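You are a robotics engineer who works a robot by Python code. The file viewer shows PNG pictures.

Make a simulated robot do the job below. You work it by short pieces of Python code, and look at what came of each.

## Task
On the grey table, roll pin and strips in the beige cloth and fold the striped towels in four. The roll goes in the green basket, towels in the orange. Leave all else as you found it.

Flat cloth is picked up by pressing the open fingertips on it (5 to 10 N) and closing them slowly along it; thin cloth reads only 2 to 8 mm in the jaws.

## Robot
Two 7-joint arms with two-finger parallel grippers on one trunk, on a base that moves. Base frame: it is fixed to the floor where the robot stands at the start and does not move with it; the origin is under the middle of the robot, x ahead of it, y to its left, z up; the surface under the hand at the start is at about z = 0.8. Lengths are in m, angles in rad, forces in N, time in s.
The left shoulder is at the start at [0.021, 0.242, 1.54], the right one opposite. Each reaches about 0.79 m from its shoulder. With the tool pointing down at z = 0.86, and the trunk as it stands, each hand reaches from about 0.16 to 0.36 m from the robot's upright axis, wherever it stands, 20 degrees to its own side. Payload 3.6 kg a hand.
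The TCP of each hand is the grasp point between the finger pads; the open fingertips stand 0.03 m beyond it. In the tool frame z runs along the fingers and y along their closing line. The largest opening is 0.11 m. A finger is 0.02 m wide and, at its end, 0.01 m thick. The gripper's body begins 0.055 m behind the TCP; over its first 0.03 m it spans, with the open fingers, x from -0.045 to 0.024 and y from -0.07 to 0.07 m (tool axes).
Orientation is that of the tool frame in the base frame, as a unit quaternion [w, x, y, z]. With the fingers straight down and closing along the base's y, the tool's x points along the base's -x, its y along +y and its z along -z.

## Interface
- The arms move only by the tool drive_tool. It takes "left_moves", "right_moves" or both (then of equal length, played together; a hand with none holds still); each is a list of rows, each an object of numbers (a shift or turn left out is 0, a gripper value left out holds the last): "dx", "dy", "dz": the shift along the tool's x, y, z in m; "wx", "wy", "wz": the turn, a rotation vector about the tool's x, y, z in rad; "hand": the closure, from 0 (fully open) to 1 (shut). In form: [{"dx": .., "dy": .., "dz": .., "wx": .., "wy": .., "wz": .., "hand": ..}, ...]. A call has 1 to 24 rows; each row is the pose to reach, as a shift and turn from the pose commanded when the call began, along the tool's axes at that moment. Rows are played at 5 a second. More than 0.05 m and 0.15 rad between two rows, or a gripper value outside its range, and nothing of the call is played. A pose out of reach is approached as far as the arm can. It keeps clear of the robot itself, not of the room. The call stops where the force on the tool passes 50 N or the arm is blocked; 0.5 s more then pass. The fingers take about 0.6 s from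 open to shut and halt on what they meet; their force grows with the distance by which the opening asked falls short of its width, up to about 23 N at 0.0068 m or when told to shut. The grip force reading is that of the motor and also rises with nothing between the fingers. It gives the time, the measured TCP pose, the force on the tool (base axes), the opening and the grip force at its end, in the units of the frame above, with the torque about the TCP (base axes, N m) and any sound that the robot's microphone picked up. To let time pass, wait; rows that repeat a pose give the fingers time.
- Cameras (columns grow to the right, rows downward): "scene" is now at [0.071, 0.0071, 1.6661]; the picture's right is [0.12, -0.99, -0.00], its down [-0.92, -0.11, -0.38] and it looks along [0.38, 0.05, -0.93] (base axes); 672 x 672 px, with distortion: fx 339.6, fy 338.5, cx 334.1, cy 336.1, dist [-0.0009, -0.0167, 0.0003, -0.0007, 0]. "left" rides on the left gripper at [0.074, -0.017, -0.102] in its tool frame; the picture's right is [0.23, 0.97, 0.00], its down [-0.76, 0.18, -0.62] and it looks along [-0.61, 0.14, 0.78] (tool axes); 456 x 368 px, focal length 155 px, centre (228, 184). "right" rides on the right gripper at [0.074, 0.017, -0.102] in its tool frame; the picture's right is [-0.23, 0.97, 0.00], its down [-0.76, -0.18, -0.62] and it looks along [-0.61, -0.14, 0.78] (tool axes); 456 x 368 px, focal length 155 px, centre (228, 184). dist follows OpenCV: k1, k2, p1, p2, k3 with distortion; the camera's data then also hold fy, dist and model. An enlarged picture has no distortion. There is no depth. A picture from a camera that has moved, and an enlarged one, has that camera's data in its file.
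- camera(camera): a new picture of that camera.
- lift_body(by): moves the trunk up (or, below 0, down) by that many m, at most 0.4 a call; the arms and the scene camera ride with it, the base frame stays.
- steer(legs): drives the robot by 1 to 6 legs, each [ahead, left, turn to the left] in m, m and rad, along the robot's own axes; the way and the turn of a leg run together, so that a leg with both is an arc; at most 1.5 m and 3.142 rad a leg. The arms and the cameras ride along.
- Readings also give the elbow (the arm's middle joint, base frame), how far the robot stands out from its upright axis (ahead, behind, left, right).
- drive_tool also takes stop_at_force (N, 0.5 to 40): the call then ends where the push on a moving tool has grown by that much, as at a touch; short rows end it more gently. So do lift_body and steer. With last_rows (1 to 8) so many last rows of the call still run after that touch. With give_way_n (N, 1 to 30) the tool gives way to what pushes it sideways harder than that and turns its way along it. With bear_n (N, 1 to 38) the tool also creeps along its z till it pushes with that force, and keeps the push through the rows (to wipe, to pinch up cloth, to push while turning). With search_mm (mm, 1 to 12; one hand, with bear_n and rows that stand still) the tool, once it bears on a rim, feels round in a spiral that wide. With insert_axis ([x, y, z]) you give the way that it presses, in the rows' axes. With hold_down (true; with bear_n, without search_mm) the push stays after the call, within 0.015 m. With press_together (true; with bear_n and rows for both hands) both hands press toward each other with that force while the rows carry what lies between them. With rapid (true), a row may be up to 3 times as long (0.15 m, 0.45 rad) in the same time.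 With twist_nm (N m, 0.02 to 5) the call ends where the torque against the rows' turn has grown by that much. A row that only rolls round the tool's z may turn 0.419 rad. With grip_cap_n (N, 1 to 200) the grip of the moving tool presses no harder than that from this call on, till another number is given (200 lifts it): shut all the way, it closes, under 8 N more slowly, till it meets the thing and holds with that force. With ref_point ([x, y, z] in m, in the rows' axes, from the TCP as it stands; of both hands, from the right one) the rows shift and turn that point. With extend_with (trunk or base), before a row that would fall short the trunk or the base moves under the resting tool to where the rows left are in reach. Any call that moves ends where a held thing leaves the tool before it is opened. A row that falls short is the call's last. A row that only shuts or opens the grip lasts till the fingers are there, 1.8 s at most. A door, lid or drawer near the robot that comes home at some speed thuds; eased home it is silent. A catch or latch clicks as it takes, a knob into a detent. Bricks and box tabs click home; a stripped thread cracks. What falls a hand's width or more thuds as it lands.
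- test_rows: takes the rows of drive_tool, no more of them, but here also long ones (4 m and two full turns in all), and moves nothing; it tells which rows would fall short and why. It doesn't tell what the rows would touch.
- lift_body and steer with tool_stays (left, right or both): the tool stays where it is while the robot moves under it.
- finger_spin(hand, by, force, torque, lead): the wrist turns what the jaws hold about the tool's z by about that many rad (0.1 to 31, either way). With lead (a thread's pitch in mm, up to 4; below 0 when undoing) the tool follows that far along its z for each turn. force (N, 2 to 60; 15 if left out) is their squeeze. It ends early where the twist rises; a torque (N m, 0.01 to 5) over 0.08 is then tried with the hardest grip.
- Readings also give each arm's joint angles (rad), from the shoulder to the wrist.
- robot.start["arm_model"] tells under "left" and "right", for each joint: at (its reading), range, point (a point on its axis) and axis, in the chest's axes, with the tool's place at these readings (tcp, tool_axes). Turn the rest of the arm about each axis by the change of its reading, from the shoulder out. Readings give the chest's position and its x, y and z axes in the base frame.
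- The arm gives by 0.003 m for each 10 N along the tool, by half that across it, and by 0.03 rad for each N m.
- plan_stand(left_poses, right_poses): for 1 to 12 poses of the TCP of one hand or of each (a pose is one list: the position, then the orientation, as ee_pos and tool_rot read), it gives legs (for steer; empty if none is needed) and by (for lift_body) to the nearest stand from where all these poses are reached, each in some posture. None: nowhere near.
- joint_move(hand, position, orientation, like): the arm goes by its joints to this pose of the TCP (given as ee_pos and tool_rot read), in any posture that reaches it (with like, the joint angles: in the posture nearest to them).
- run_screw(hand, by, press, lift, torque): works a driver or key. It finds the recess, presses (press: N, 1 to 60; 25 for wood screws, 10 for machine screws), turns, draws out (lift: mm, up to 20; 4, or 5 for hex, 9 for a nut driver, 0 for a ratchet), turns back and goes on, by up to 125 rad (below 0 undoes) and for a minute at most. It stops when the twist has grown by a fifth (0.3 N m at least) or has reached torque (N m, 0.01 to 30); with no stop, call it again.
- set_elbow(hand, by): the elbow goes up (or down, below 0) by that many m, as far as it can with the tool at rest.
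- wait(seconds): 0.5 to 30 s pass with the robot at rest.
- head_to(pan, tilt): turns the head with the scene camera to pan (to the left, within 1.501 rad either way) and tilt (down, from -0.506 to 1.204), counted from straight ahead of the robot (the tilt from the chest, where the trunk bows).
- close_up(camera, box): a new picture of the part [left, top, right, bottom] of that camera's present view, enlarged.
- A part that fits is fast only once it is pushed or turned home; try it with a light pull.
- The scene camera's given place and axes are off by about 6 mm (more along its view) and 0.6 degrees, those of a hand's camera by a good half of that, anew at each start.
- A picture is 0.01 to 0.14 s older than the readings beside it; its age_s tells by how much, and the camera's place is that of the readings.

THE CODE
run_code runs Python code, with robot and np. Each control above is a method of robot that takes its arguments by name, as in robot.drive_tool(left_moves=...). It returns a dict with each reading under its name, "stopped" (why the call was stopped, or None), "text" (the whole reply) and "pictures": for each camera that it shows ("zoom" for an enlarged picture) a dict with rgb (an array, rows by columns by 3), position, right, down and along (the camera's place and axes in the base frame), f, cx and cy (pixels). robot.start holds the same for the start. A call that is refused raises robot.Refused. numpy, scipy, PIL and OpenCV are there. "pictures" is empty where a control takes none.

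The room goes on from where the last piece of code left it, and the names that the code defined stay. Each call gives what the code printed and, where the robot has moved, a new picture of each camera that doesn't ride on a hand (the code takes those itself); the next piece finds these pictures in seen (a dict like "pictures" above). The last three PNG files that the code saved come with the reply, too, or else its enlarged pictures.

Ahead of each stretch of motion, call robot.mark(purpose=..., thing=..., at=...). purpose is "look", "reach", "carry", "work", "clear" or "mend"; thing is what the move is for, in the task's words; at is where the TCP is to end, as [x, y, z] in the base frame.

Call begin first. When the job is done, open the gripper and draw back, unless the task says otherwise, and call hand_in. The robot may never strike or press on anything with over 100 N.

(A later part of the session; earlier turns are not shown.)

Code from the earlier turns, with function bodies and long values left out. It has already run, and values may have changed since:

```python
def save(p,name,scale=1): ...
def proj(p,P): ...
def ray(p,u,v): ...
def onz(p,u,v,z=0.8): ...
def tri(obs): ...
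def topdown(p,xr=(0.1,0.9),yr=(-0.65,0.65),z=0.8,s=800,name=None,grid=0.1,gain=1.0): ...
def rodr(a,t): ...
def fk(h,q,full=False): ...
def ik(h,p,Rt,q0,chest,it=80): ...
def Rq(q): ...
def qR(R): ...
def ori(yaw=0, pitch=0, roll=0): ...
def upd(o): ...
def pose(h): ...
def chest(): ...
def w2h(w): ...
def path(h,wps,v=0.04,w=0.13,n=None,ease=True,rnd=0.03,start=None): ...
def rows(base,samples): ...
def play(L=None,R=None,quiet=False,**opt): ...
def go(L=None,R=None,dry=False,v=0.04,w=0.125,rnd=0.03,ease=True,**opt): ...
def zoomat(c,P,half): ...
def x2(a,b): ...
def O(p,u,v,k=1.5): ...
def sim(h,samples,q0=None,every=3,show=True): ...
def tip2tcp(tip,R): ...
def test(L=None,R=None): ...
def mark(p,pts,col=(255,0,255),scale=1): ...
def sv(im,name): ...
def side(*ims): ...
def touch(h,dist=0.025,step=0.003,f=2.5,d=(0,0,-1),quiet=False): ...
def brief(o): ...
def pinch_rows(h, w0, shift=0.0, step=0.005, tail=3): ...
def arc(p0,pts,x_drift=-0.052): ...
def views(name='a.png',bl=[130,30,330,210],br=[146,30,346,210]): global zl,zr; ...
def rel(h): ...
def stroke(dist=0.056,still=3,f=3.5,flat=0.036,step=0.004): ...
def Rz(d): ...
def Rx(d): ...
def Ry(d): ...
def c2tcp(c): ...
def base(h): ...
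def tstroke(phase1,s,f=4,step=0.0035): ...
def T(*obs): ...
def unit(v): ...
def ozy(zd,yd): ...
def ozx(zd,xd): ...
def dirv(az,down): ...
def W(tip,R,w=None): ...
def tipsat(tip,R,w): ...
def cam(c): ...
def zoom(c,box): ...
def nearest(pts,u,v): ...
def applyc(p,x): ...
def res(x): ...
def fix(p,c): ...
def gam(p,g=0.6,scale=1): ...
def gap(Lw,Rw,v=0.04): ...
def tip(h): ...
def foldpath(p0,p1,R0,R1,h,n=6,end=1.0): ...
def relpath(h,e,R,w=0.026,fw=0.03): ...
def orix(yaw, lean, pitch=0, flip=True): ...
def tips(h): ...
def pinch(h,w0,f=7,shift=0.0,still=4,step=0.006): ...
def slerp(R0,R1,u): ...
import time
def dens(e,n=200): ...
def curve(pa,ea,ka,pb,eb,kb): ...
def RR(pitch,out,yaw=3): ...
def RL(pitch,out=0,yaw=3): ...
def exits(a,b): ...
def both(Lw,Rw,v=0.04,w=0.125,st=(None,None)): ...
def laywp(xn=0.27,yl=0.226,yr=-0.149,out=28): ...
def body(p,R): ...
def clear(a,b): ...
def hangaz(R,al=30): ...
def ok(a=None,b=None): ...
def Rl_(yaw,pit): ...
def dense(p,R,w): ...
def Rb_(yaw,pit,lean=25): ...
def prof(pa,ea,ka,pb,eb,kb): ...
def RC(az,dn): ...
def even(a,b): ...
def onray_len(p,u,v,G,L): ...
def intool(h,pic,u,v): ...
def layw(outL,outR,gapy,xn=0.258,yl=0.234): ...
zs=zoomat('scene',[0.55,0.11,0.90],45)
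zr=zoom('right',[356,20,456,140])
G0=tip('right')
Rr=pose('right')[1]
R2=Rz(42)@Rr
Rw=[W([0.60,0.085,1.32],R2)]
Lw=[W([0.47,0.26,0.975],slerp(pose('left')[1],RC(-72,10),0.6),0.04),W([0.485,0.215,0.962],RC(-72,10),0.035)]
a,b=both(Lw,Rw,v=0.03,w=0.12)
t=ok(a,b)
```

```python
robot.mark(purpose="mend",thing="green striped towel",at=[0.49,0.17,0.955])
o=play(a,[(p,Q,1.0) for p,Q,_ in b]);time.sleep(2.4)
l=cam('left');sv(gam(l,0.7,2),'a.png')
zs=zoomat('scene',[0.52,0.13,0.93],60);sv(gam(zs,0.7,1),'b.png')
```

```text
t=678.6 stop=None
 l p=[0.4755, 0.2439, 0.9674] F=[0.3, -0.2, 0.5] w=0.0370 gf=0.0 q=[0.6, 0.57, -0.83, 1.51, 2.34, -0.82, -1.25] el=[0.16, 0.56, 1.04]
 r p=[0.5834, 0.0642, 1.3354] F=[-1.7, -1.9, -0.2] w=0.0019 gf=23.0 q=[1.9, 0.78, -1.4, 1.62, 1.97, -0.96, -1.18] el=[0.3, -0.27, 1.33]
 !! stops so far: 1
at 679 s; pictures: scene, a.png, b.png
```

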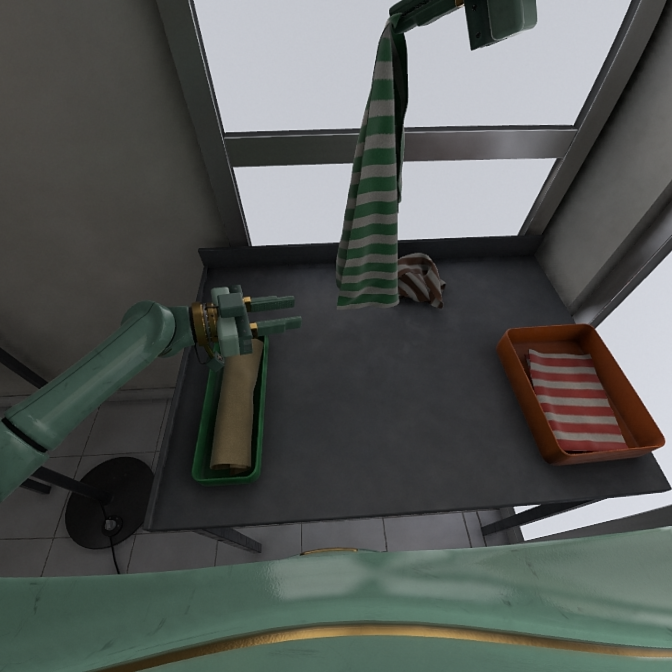

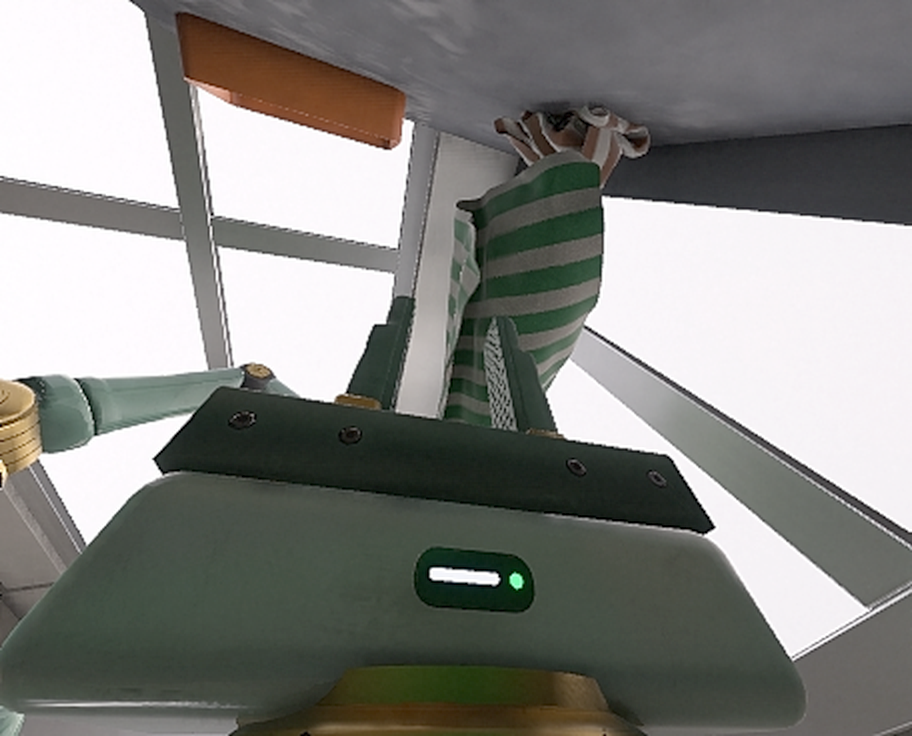

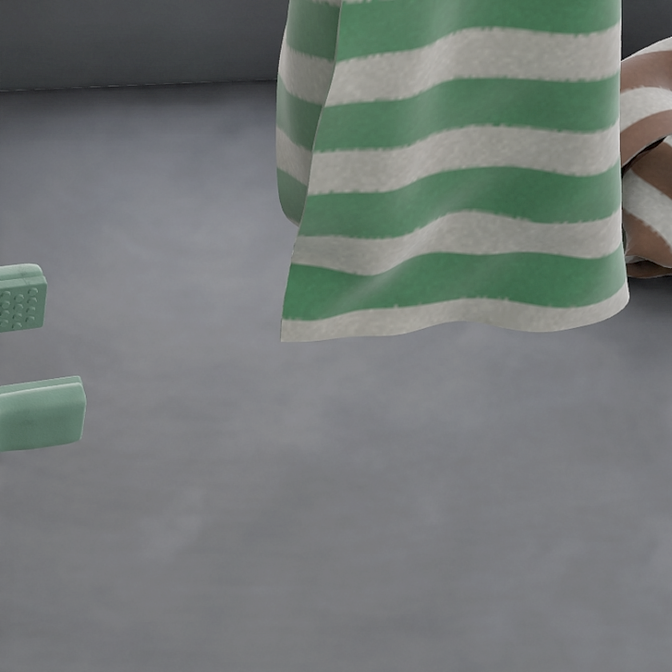

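```python
o=robot.wait(seconds=1.5);upd(o)
zs=zoomat('scene',[0.53,0.135,0.95],30);zl=zoom('left',[195,85,275,150])
sv(gam(zs,0.7,1),'a.png');sv(gam(zl,0.65,2),'b.png')
```

```text
at 681 s; pictures: scene, a.png, b.png
```

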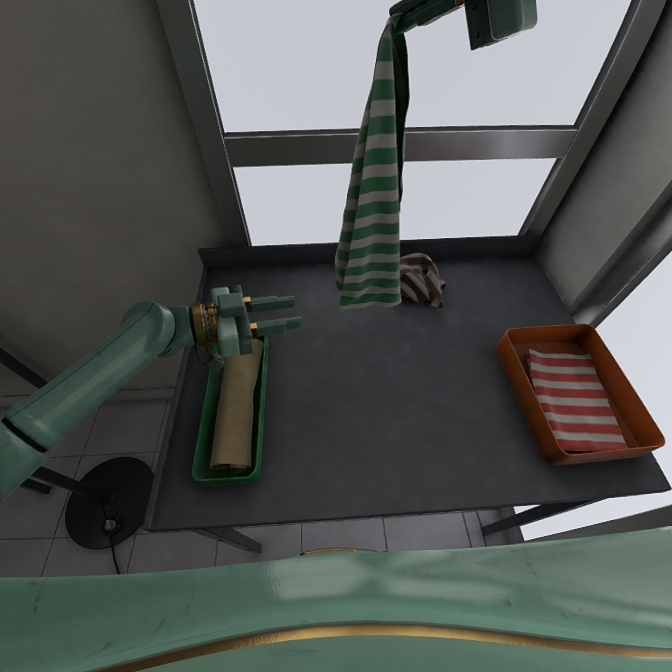

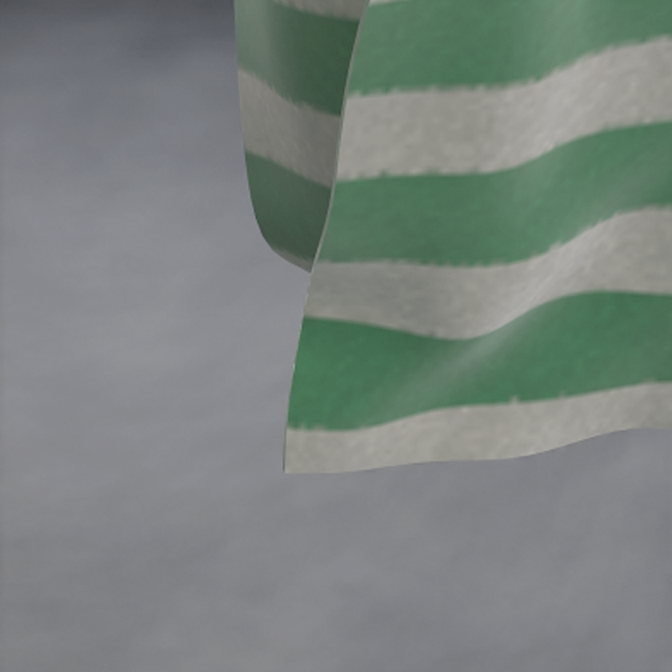

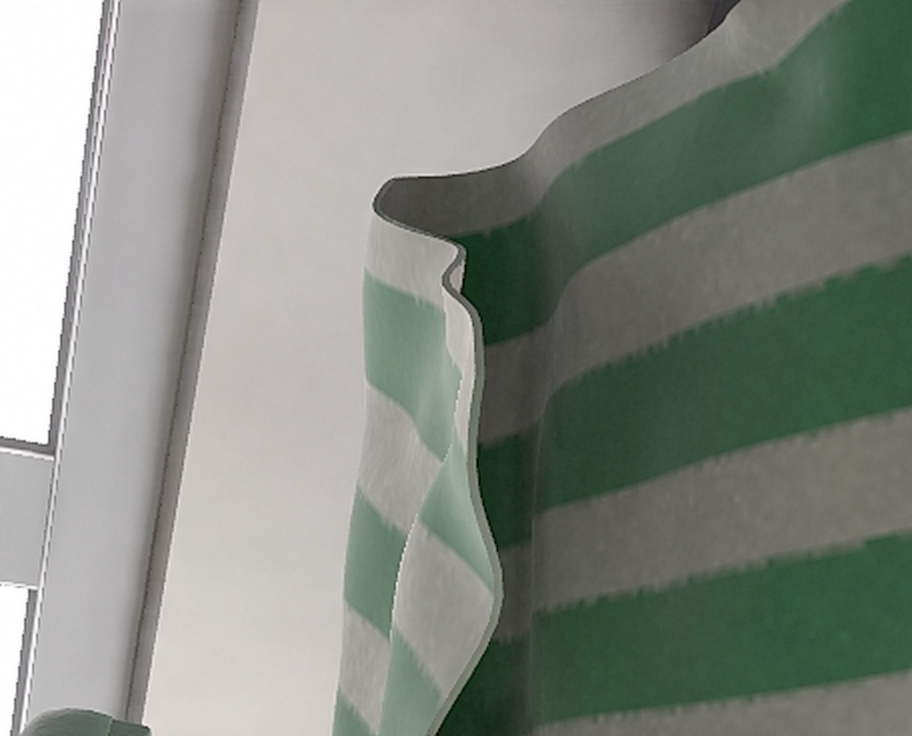

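```python
poly=np.array([(385,180),(375,205),(420,228),(462,250),(448,280),(475,320),(480,370),(474,430),(480,500),(500,590),(485,645),(440,720)])
E=curve(zs,[(285,472),(287,428),(304,317),(317,262),(340,470),(420,463),(500,459),(600,432)],1,zl,poly,2)
```

```text
[0.519 0.143 0.929] 0.0 83
[0.521 0.143 0.937] 0.0 108
[0.53  0.14  0.954] 0.0001 156
[0.528 0.139 0.97 ] 0.0 195
[0.522 0.134 0.926] 0.0 72
[0.526 0.12  0.923] 0.0001 61
[0.528 0.106 0.921] 0.0 51
[0.536 0.089 0.92 ] 0.0 45
at 681 s; pictures: none, as the robot has not moved
```

```python
C=E[0];sd=unit(E[5]-C);ld=unit(E[3]-C);print(sd,ld,sd@ld)
G=C+0.025*sd+0.011*ld
Rc=ozx(dirv(-73,13),-(ld+np.array([0,0,0.5])))
a=path('left',[W(G-0.05*Rc[:,2],Rc,0.035),W(G,Rc,0.032)],v=0.022,rnd=0.01);t=ok(a,None);print(t,len(a),min(body(p,R)[:,2].min() for p,R,_ in a))
if 'every row' in t:
    o=play(L=a)
    zs=zoomat('scene',[0.53,0.135,0.94],30);zl=zoomat('left',G,45)
    sv(gam(zs,0.7,1),'a.png');sv(gam(zl,0.65,2),'b.png')
```

```text
[ 0.2725 -0.9369 -0.219 ] [ 0.2013 -0.0996  0.9745] -0.0652275823823204
every row is in reach 6 0.8704581433253945
t=682.7 stop=None
 l p=[0.5197, 0.1454, 0.9402] F=[0.3, -0.2, 0.4] w=0.0308 gf=0.0 q=[0.77, 0.27, -0.96, 1.17, 2.25, -0.78, -1.16] el=[0.22, 0.47, 1.04]
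 r p=[0.5839, 0.0643, 1.3349] F=[-1.7, -1.9, -0.4] w=0.0019 gf=23.4 q=[1.89, 0.78, -1.4, 1.62, 1.97, -0.96, -1.18] el=[0.3, -0.27, 1.33]
 !! stops so far: 1
at 683 s; pictures: scene, a.png, b.png
```

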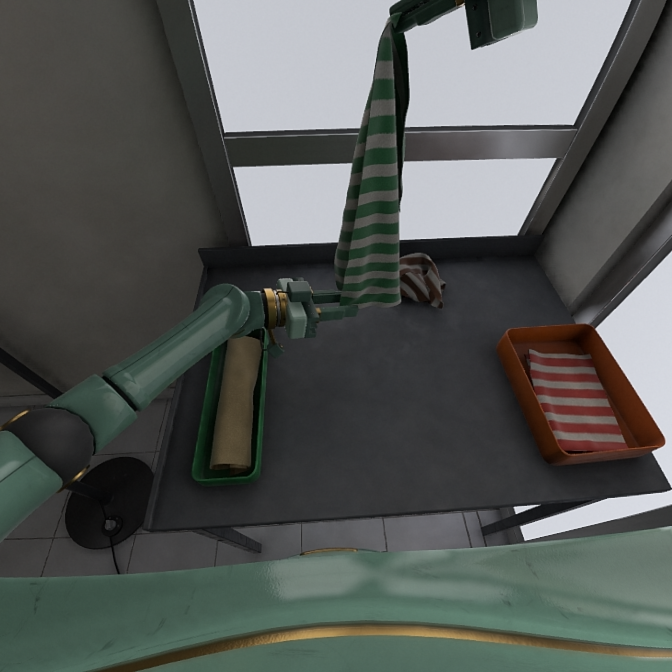

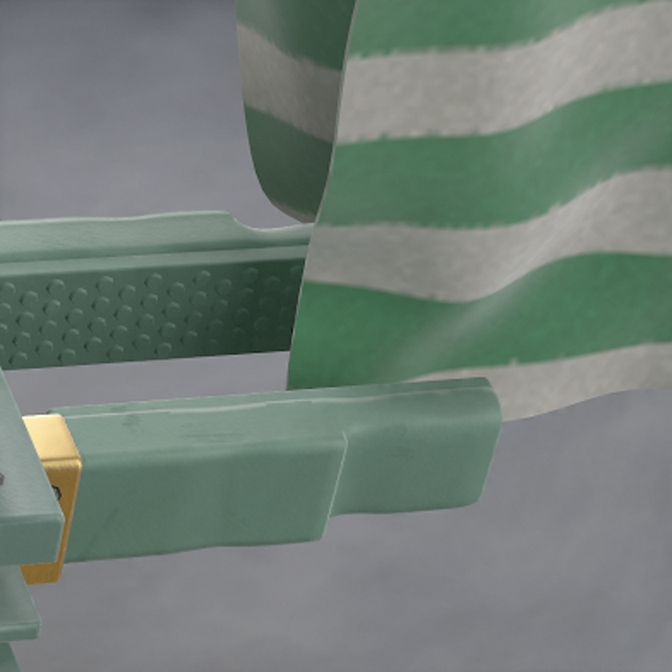

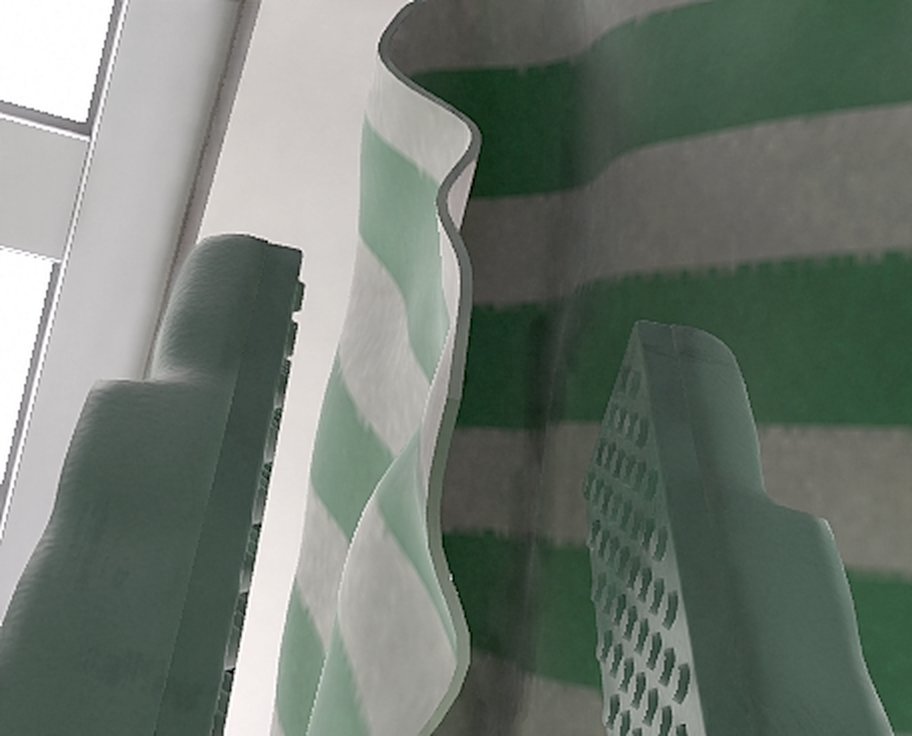

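```python
print(intool('left',zl,455/2,400/2))
p3=tip2tcp(G,Rc)
o=play(L=[(p3,Rc,w2h(0.018)),(p3,Rc,1.0)],grip_cap_n=200)
zl=zoomat('left',G,45);sv(gam(zl,0.65,2),'b.png')
LH=ozx(dirv(-35,25),[0,1,0.35])
Rl=pose('left')[1];Rr=pose('right')[1]
Lw=[W([0.53,0.215,1.0],slerp(Rl,LH,0.3)),W([0.545,0.235,1.14],slerp(Rl,LH,0.65)),W([0.575,0.17,1.30],LH)]
Rw=[W([0.57,-0.02,1.25],slerp(Rr,RC(65,10),0.35)),W([0.55,-0.105,1.13],slerp(Rr,RC(65,10),0.75)),W([0.535,-0.02,1.0],RC(65,8))]
a,b=both(Lw,Rw,v=0.035,w=0.12);t=ok(a,b);print(t,len(a))
print(np.round([np.linalg.norm(p+0.015*R[:,2]-q_-0.03*Q[:,2]) for (p,R,_),(q_,Q,_) in zip(a,b)],3));print(clear(a,b).min());sim('left',a,every=4);sim('right',b,every=4)
```

```text
[ 0.0017 -0.      0.02  ]
t=683.6 stop=None
 l p=[0.52, 0.1467, 0.9408] F=[0.2, -0.8, 0.4] w=0.0019 gf=22.4 q=[0.76, 0.28, -0.96, 1.18, 2.24, -0.77, -1.15] el=[0.22, 0.47, 1.04]
 r p=[0.5841, 0.064, 1.3348] F=[-1.7, -2.1, -0.4] w=0.0019 gf=23.5 q=[1.89, 0.78, -1.4, 1.62, 1.97, -0.96, -1.18] el=[0.3, -0.27, 1.33]
 !! stops so far: 1
every row is in reach 17
[0.38  0.364 0.351 0.346 0.344 0.335 0.323 0.319 0.323 0.335 0.336 0.325
 0.318 0.324 0.338 0.354 0.366]
0.28
l 0 [0.52  0.158 0.949] el [0.22 0.49 1.04] q [ 0.78  0.33 -0.98  1.24  2.2  -0.75 -1.14] err 0.0000
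l 4 [0.519 0.234 1.012] el [0.22 0.57 1.1 ] q [ 0.92  0.62 -1.07  1.59  1.9  -0.67 -1.01] err 0.0000
l 8 [0.526 0.251 1.115] el [0.24 0.6  1.16] q [ 1.18  0.74 -1.14  1.83  1.51 -0.77 -0.7 ] err 0.0000
l 12 [0.54  0.223 1.228] el [0.28 0.57 1.23] q [ 1.46  0.63 -1.16  1.87  1.35 -1.05 -0.56] err 0.0000
l 16 [0.553 0.186 1.313] el [0.3  0.53 1.28] q [ 1.67  0.46 -1.18  1.78  1.31 -1.22 -0.61] err 0.0002
r 0 [0.581 0.052 1.326] el [ 0.29 -0.28  1.32] q [ 1.87  0.83 -1.4   1.64  2.   -0.94 -1.17] err 0.0000
r 4 [ 0.559 -0.035  1.267] el [ 0.24 -0.34  1.28] q [ 1.67  1.1  -1.34  1.72  2.31 -0.88 -1.24] err 0.0000
r 8 [ 0.544 -0.102  1.18 ] el [ 0.19 -0.37  1.24] q [ 1.37  1.25 -1.29  1.66  2.74 -0.85 -1.46] err 0.0000
r 12 [ 0.531 -0.095  1.081] el [ 0.18 -0.35  1.17] q [ 0.79  1.15 -0.88  1.6   2.83 -0.83 -1.48] err 0.0000
r 16 [ 0.522 -0.047  1.004] el [ 0.18 -0.32  1.1 ] q [ 0.58  0.95 -0.8   1.53  2.83 -0.76 -1.52] err 0.0002
at 684 s; pictures: scene, b.png
```

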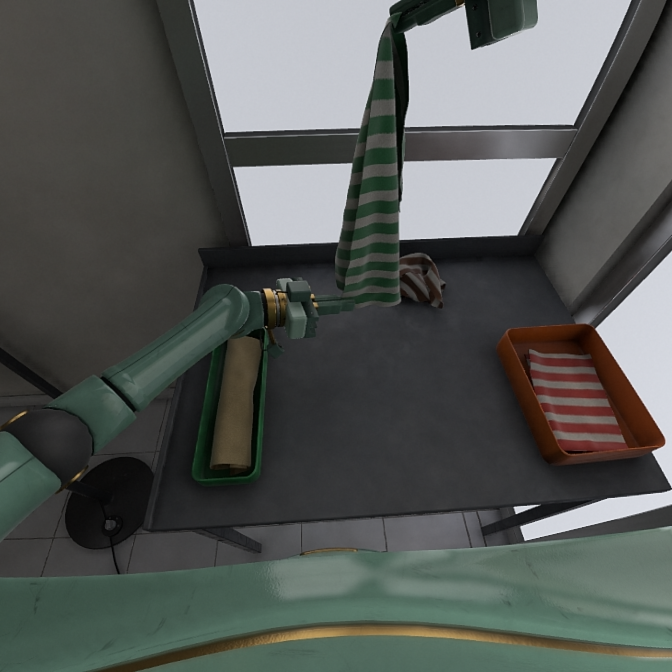

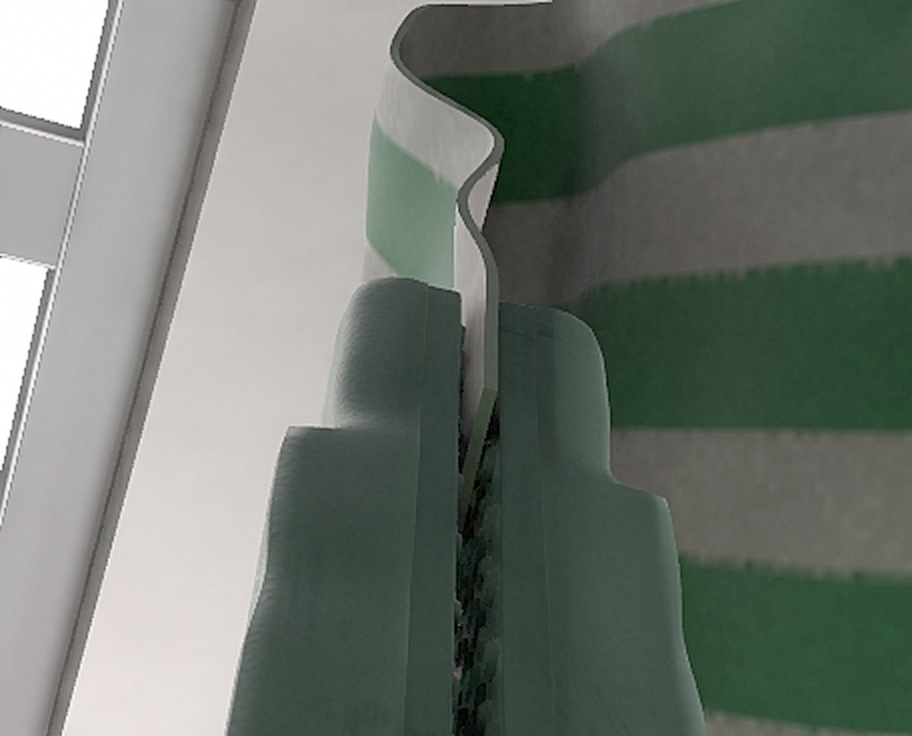

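```python
Re=RC(52,14)
Rw=[W([0.57,-0.02,1.25],slerp(Rr,Re,0.3)),W([0.55,-0.105,1.13],slerp(Rr,Re,0.7)),W([0.535,-0.015,1.0],Re)]
a,b=both(Lw,Rw,v=0.033,w=0.12);t=ok(a,b);print(t,len(a));sim('right',b,every=4)
if 'every row' in t:
    robot.mark(purpose="mend",thing="green striped towel",at=[0.553,0.186,1.313])
    o=play([(p,R,1.0) for p,R,_ in a],[(p,R,1.0) for p,R,_ in b])
    zs=zoomat('scene',[0.56,0.08,1.05],150);sv(gam(zs,0.7,1),'a.png');sv(gam(cam('right'),0.7,2),'b.png')
```

```text
every row is in reach 17
r 0 [0.58  0.051 1.326] el [ 0.29 -0.28  1.32] q [ 1.87  0.83 -1.4   1.66  1.98 -0.93 -1.16] err 0.0000
r 4 [ 0.555 -0.039  1.261] el [ 0.23 -0.35  1.28] q [ 1.68  1.14 -1.38  1.81  2.15 -0.78 -1.16] err 0.0000
r 8 [ 0.539 -0.104  1.174] el [ 0.18 -0.38  1.25] q [ 1.39  1.32 -1.35  1.81  2.51 -0.6  -1.38] err 0.0000
r 12 [ 0.526 -0.087  1.079] el [ 0.17 -0.37  1.21] q [ 1.06  1.28 -1.3   1.82  2.84 -0.36 -1.64] err 0.0001
r 16 [ 0.517 -0.038  1.007] el [ 0.18 -0.35  1.14] q [ 0.72  1.1  -1.09  1.79  2.84 -0.21 -1.68] err 0.0000
t=687.7 stop=None
 l p=[0.5515, 0.1855, 1.3137] F=[0.5, -0.3, 0.1] w=0.0019 gf=23.1 q=[1.67, 0.46, -1.18, 1.78, 1.3, -1.24, -0.6] el=[0.3, 0.53, 1.28]
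 r p=[0.5176, -0.0378, 1.0066] F=[-2.0, -2.1, 0.0] w=0.0019 gf=23.2 q=[0.6, 1.06, -0.92, 1.79, 2.48, -0.24, -1.35] el=[0.17, -0.34, 1.12]
 !! stops so far: 1
at 688 s; pictures: scene, a.png, b.png
```

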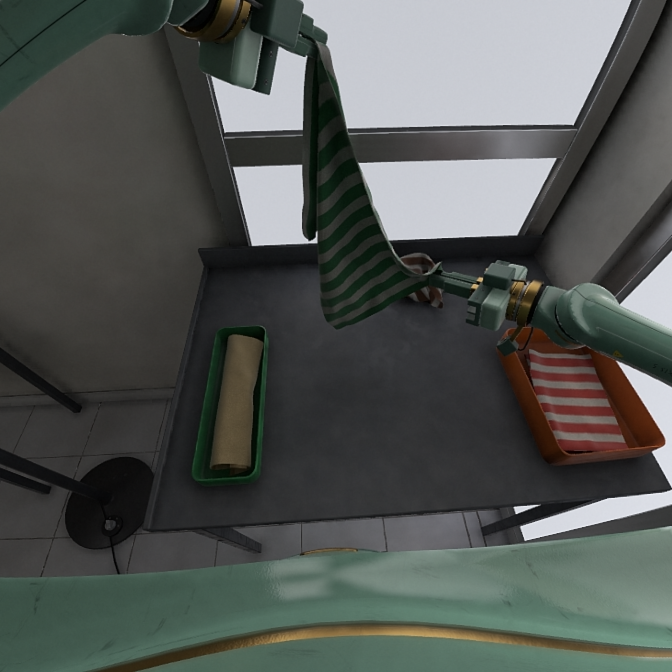

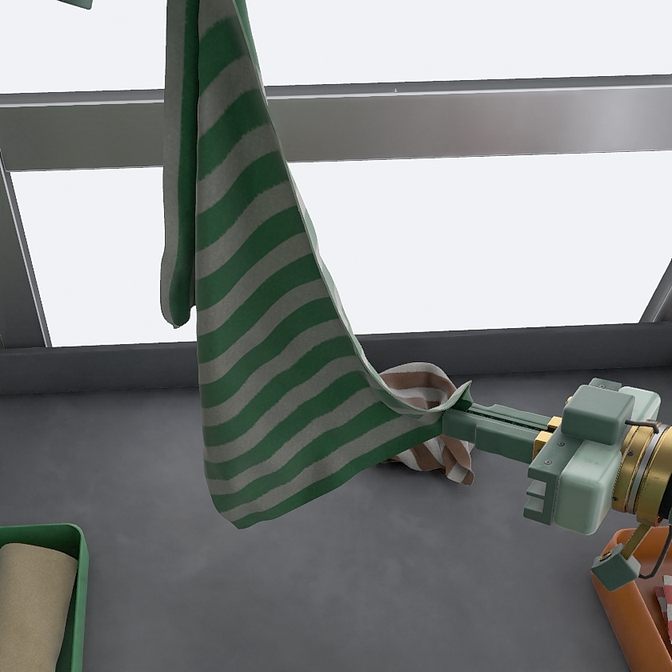

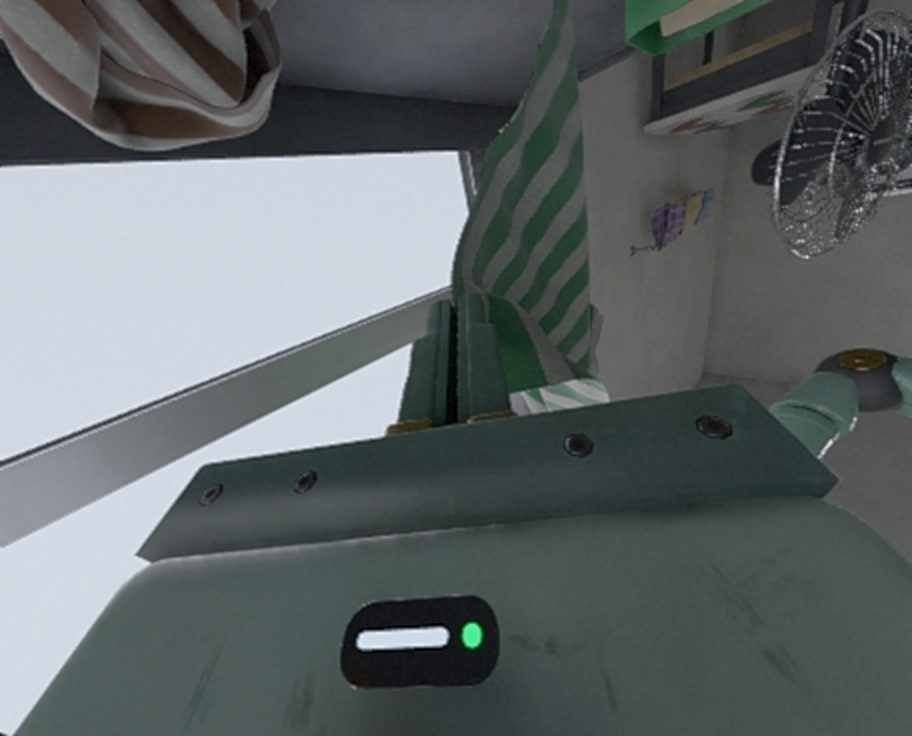

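```python
Re=RC(62,10)
s1=path('right',[W([0.54,0.025,0.965],RC(58,12))],v=0.025);s1=[(p,Q,1.0) for p,Q,_ in s1];s1+=[(s1[-1][0],s1[-1][1],w2h(0.03))]
s2=path('right',[W([0.525,0.0,0.94],Re,0.035)],v=0.02,start=s1[-1])
t=ok(None,s1+s2);print(t);sim('right',s1+s2,every=2)
if 'every row' in t:
    robot.mark(purpose="mend",thing="green striped towel",at=[0.54,0.05,0.93])
    o=play(R=s1+[s1[-1]]+s2);o=robot.wait(seconds=2.0);upd(o)
    zs=zoomat('scene',[0.56,0.10,0.93],60);sv(gam(zs,0.7,1),'a.png');sv(gam(cam('right'),0.7,2),'b.png')
```

```text
every row is in reach
r 0 [ 0.52  -0.025  0.995] el [ 0.18 -0.33  1.11] q [ 0.58  0.99 -0.89  1.74  2.49 -0.31 -1.38] err 0.0000
r 2 [0.524 0.    0.971] el [ 0.19 -0.3   1.08] q [ 0.56  0.87 -0.86  1.61  2.52 -0.44 -1.44] err 0.0000
r 4 [ 0.52  -0.009  0.963] el [ 0.18 -0.3   1.07] q [ 0.51  0.85 -0.8   1.58  2.57 -0.52 -1.49] err 0.0000
r 6 [ 0.511 -0.026  0.945] el [ 0.17 -0.3   1.06] q [ 0.44  0.83 -0.72  1.49  2.67 -0.69 -1.56] err 0.0000
t=693.3 stop=None
 l p=[0.5515, 0.1861, 1.313] F=[0.1, -0.3, 0.2] w=0.0019 gf=23.1 q=[1.67, 0.46, -1.18, 1.78, 1.3, -1.23, -0.6] el=[0.3, 0.53, 1.28]
 r p=[0.5111, -0.0263, 0.9453] F=[-2.0, -2.5, -0.2] w=0.0359 gf=0.1 q=[0.37, 0.76, -0.56, 1.5, 2.5, -0.77, -1.41] el=[0.16, -0.28, 1.05]
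 !! stops so far: 1
at 696 s; pictures: scene, a.png, b.png
```

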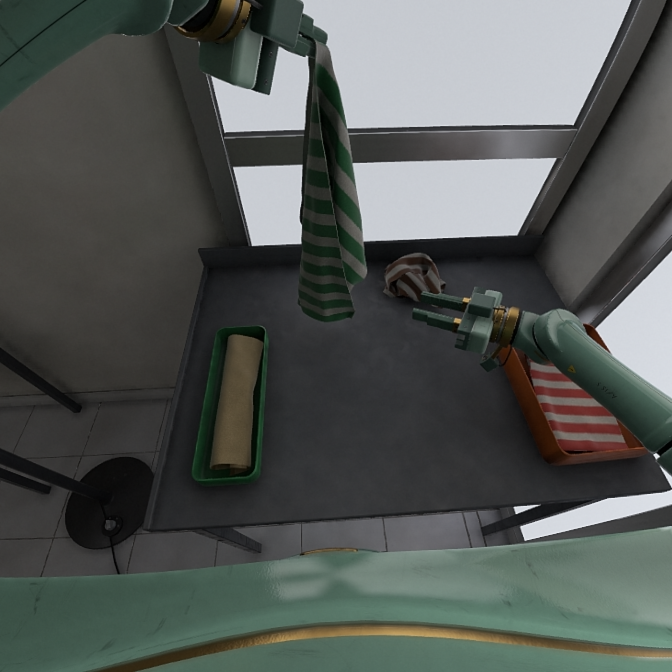

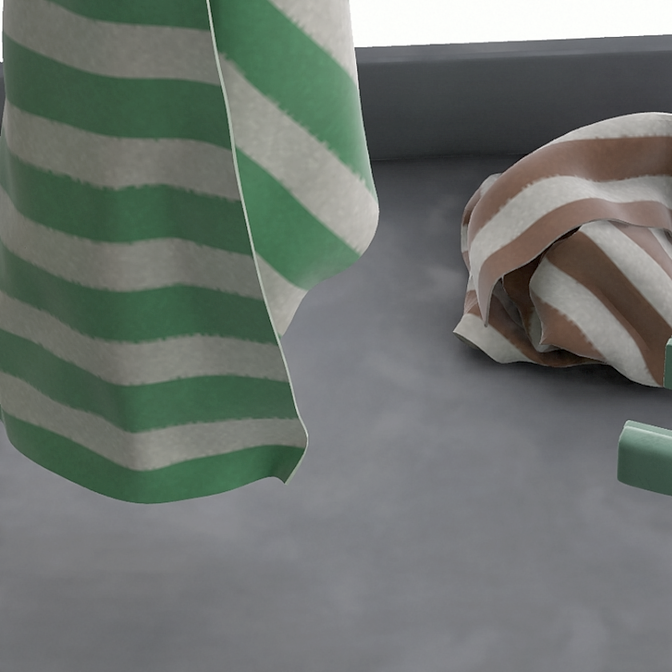

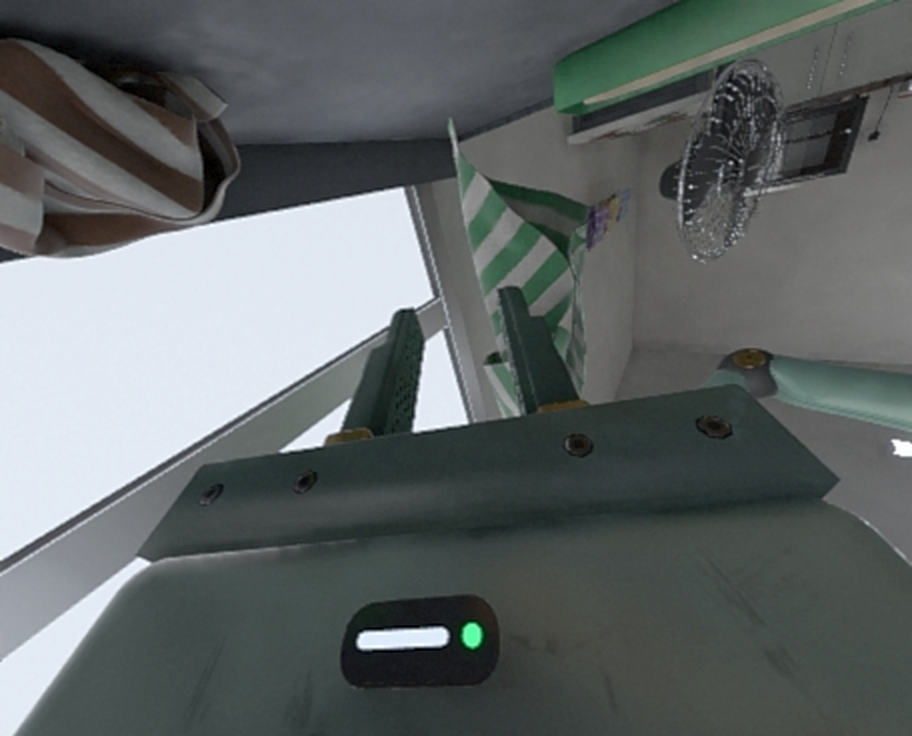

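```python
zs=zoomat('scene',[0.52,0.14,0.935],26);zr=zoom('right',[262,95,322,150])
sv(gam(zs,0.7,1),'a.png');sv(gam(zr,0.6,2),'b.png')
```

```text
at 697 s; pictures: a.png, b.png
```

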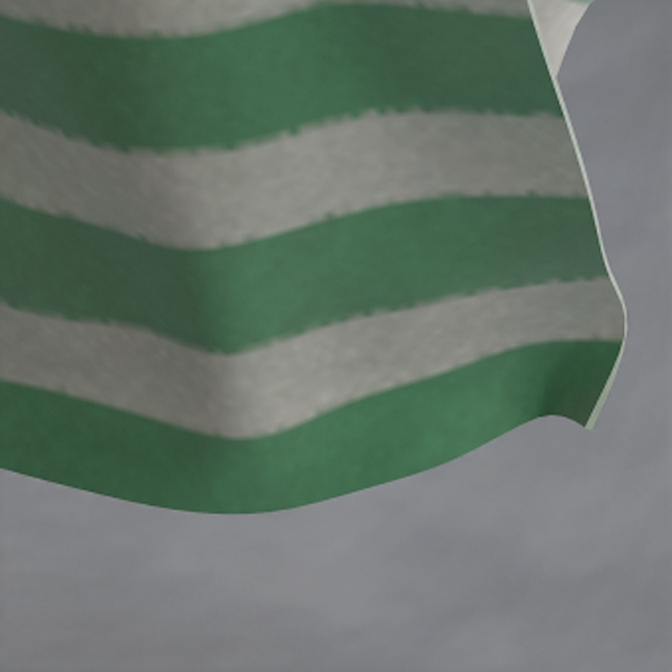

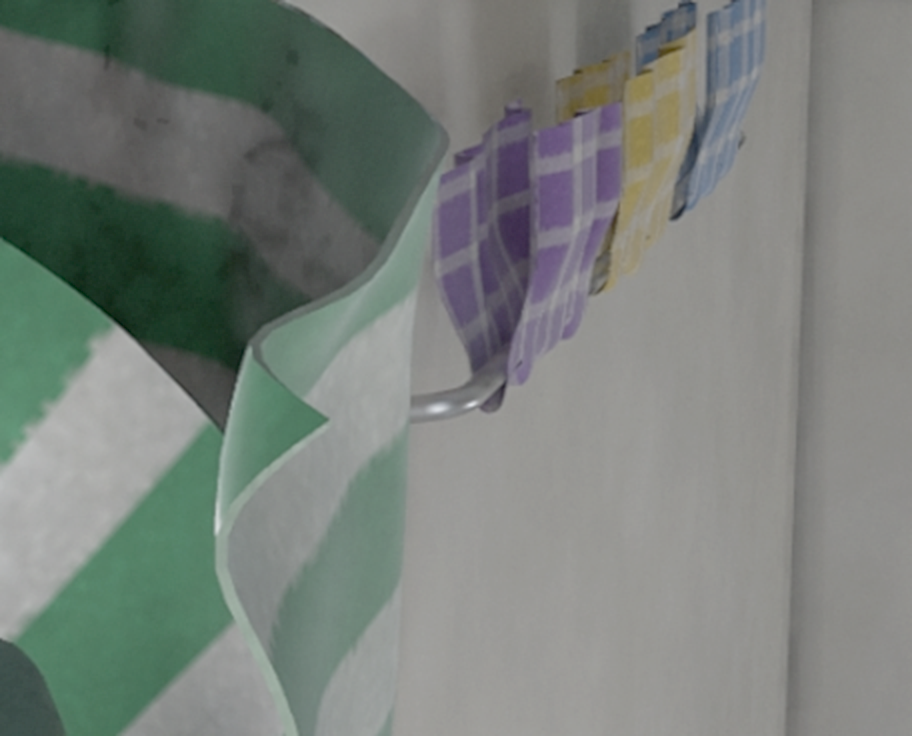

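```python
print('tip');Ct=T((zs,590,428,1),(zr,328,421,2))
print('b1');B1=T((zs,625,342,1),(zr,228,520,2))
print('b2');B2=T((zs,610,278,1),(zr,268,672,2))
print('short');E=curve(zs,[(548,415),(490,440),(420,472),(330,500),(235,513)],1,zr,np.array([(328,421),(285,385),(253,350),(280,322),(370,275),(410,200),(445,145),(435,120)]),2)
print(np.linalg.norm(B1-tip('left')))
```

```text
tip
[0.4998 0.1049 0.94  ] [0.0005 0.0005]
b1
[0.5092 0.1001 0.9475] [0.0006 0.0006]
b2
[0.5068 0.1033 0.9645] [0.0013 0.0013]
short
[0.508 0.11  0.933] 0.0 54
[0.504 0.118 0.931] 0.0 85
[0.5   0.128 0.929] 0.0 124
[0.498 0.141 0.925] 0.0 161
[0.498 0.154 0.922] 0.0 187
0.36559000413890536
at 697 s; pictures: none, as the robot has not moved
```

```python
Cu=np.array([0.512,0.099,0.936]);sd=unit(np.array([0.5,0.128,0.929])-Cu);ld=unit(B2-B1+np.array([0.002,0,0]));print(sd,ld)
G=np.array([0.504,0.124,0.941])
for az in (100,92,85):
    Rc=RC(az,14)
    b=path('right',[W(G-0.07*Rc[:,2],Rc,0.038),W(G,Rc,0.038)],v=0.025,w=0.1,rnd=0.012);t=ok(None,b);print(az,t,len(b));sim('right',b,every=20)
```

```text
[-0.3732  0.9019 -0.2177] [-0.0218  0.1833  0.9828]
100 every row is in reach 11
r 0 [ 0.512 -0.021  0.947] el [ 0.17 -0.28  1.05] q [ 0.41  0.75 -0.58  1.46  2.52 -0.85 -1.39] err 0.0000
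r 10 [0.509 0.095 0.948] el [ 0.28 -0.18  1.07] q [ 0.85  0.42 -0.86  0.97  2.64 -1.54 -1.25] err 0.0001
92 every row is in reach 10
r 0 [ 0.511 -0.02   0.948] el [ 0.17 -0.28  1.05] q [ 0.41  0.75 -0.59  1.47  2.52 -0.84 -1.39] err 0.0000
r 9 [0.505 0.095 0.948] el [ 0.25 -0.21  1.06] q [ 0.75  0.5  -0.84  1.17  2.53 -1.28 -1.25] err 0.0001
85 every row is in reach 8
r 0 [ 0.509 -0.017  0.949] el [ 0.17 -0.28  1.05] q [ 0.41  0.76 -0.59  1.48  2.51 -0.83 -1.38] err 0.0000
r 7 [0.501 0.095 0.948] el [ 0.23 -0.22  1.05] q [ 0.68  0.55 -0.83  1.32  2.44 -1.07 -1.25] err 0.0002
at 697 s; pictures: scene
```

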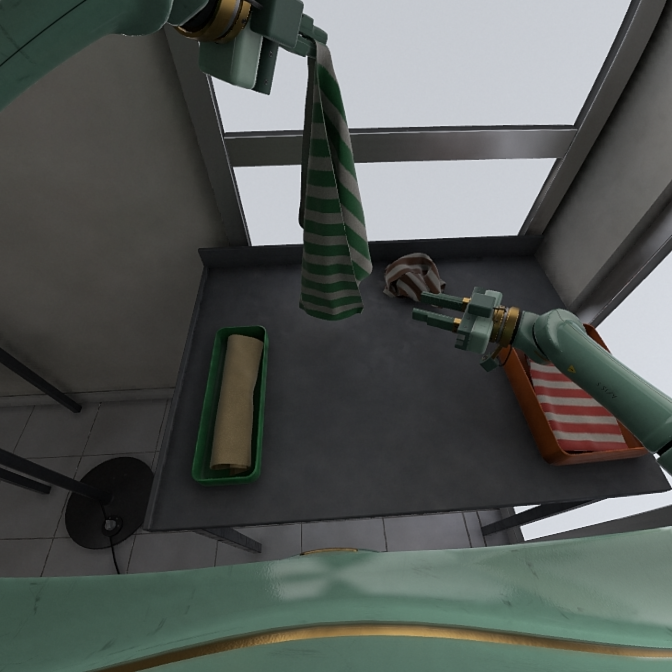

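```python
Rc=RC(98,14)
b=path('right',[W(G-0.075*Rc[:,2],Rc,0.038)],v=0.025,w=0.1)
o=play(R=b,quiet=True);o=robot.wait(seconds=3.0);upd(o)
zs=zoomat('scene',[0.51,0.13,0.94],26);zr=zoomat('right',[0.505,0.11,0.94],36)
zs_b=zoomat('scene',[0.51,0.13,0.94],26)
sv(gam(zs,0.7,1),'a.png');sv(gam(zr,0.6,2),'b.png');print(np.abs(zs['rgb'].astype(int)-zs_b['rgb']).mean())
```

```text
0.6913641758786848
at 702 s; pictures: scene, a.png, b.png
```

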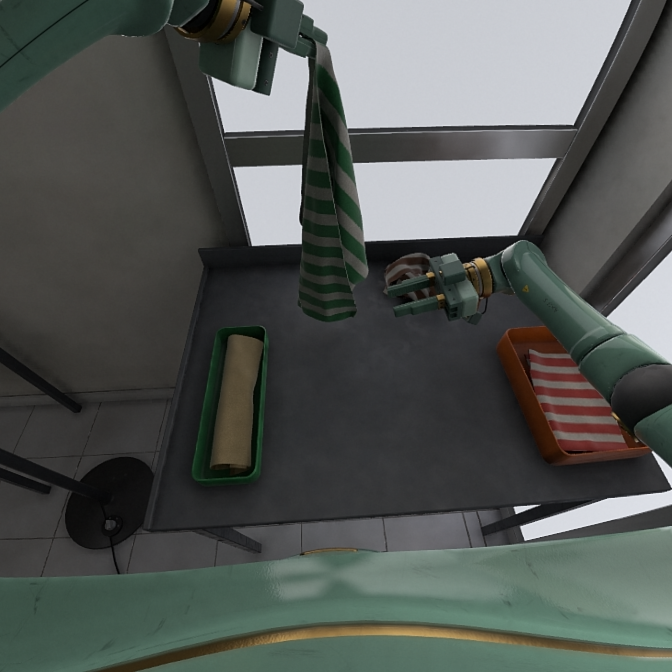

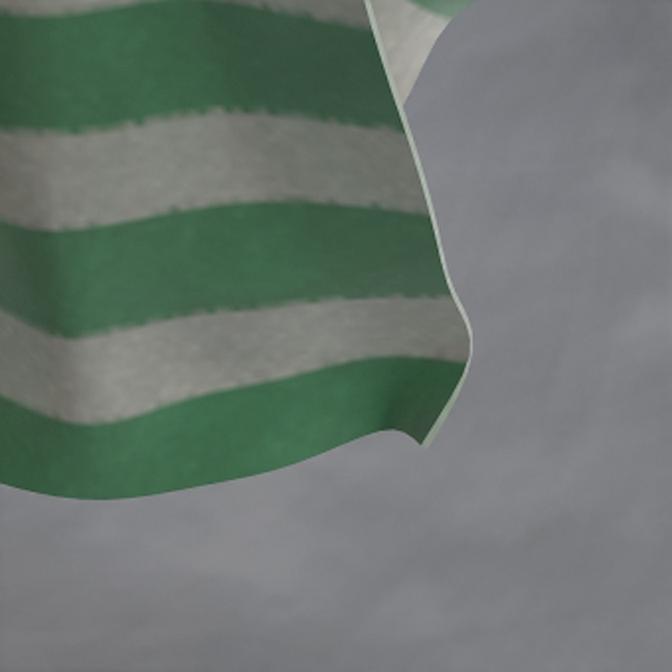

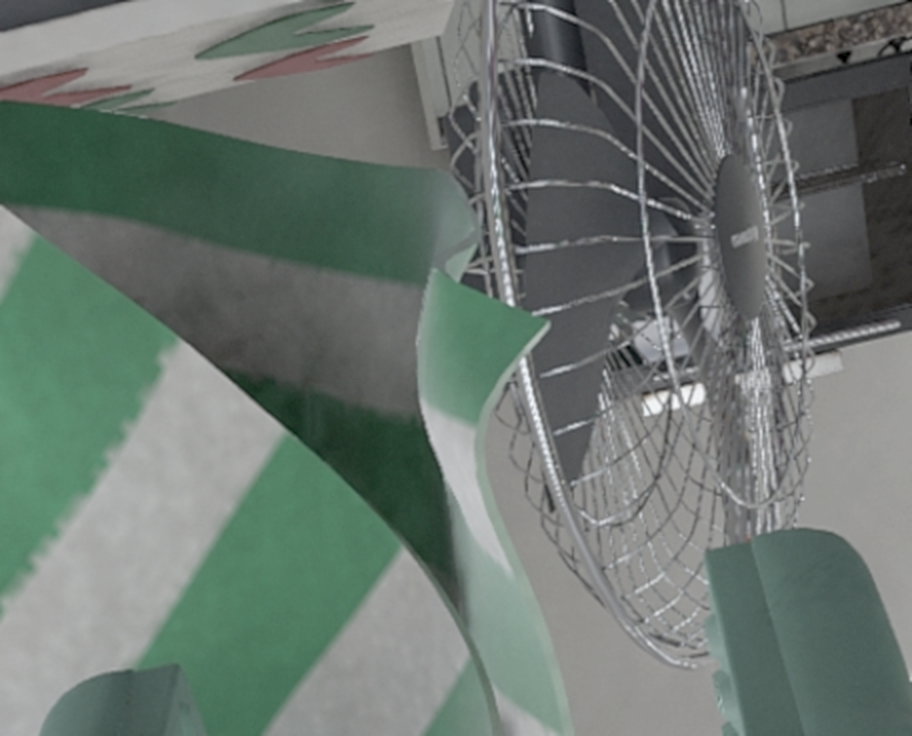

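```python
print('tip');Ct=T((zs,425,445,1),(zr,548,323,2))
print('b1');B1=T((zs,470,364,1),(zr,481,428,2))
print('b2');B2=T((zs,455,298,1),(zr,513,577,2))
print('bend');SB=T((zs,388,430,1),(zr,434,270,2))
print('short');E=curve(zs,[(330,452),(270,474),(190,490),(100,499)],1,zr,np.array([(434,270),(458,278),(477,240),(470,205),(445,170),(400,165)]),2)
```

```text
tip
[0.4935 0.1179 0.9379] [0.001 0.001]
b1
[0.5025 0.1118 0.9454] [0.0015 0.0015]
b2
[0.5018 0.1147 0.9609] [0.002 0.002]
bend
[0.5031 0.1224 0.9302] [0.0015 0.0015]
short
[0.505 0.13  0.921] 0.0 195
[0.5   0.139 0.922] 0.0001 152
[0.498 0.15  0.922] 0.0009 152
[0.497 0.163 0.921] 0.0012 152
at 702 s; pictures: none, as the robot has not moved
```

```python
G=np.array([0.5025,0.138,0.946]);Rc=RC(98,15)
b=path('right',[W(G,Rc,0.036)],v=0.02);t=ok(None,b);print(t)
if 'every row' in t:
    robot.mark(purpose="mend",thing="green striped towel",at=[float(v) for v in b[-1][0]])
    o=play(R=b)
    zs=zoomat('scene',[0.51,0.13,0.94],26);zr=zoomat('right',G,45)
    sv(gam(zs,0.7,1),'a.png');sv(gam(zr,0.6,2),'b.png')
```

```text
every row is in reach
t=704.1 stop=None
 l p=[0.5514, 0.186, 1.3126] F=[0.4, -0.5, 0.3] w=0.0019 gf=23.4 q=[1.66, 0.46, -1.18, 1.78, 1.3, -1.23, -0.6] el=[0.3, 0.53, 1.28]
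 r p=[0.5054, 0.1101, 0.953] F=[-1.6, -2.3, -1.3] w=0.0359 gf=0.1 q=[0.76, 0.37, -0.68, 1.07, 2.43, -1.53, -1.13] el=[0.26, -0.17, 1.05]
 !! stops so far: 1
at 704 s; pictures: scene, a.png, b.png
```

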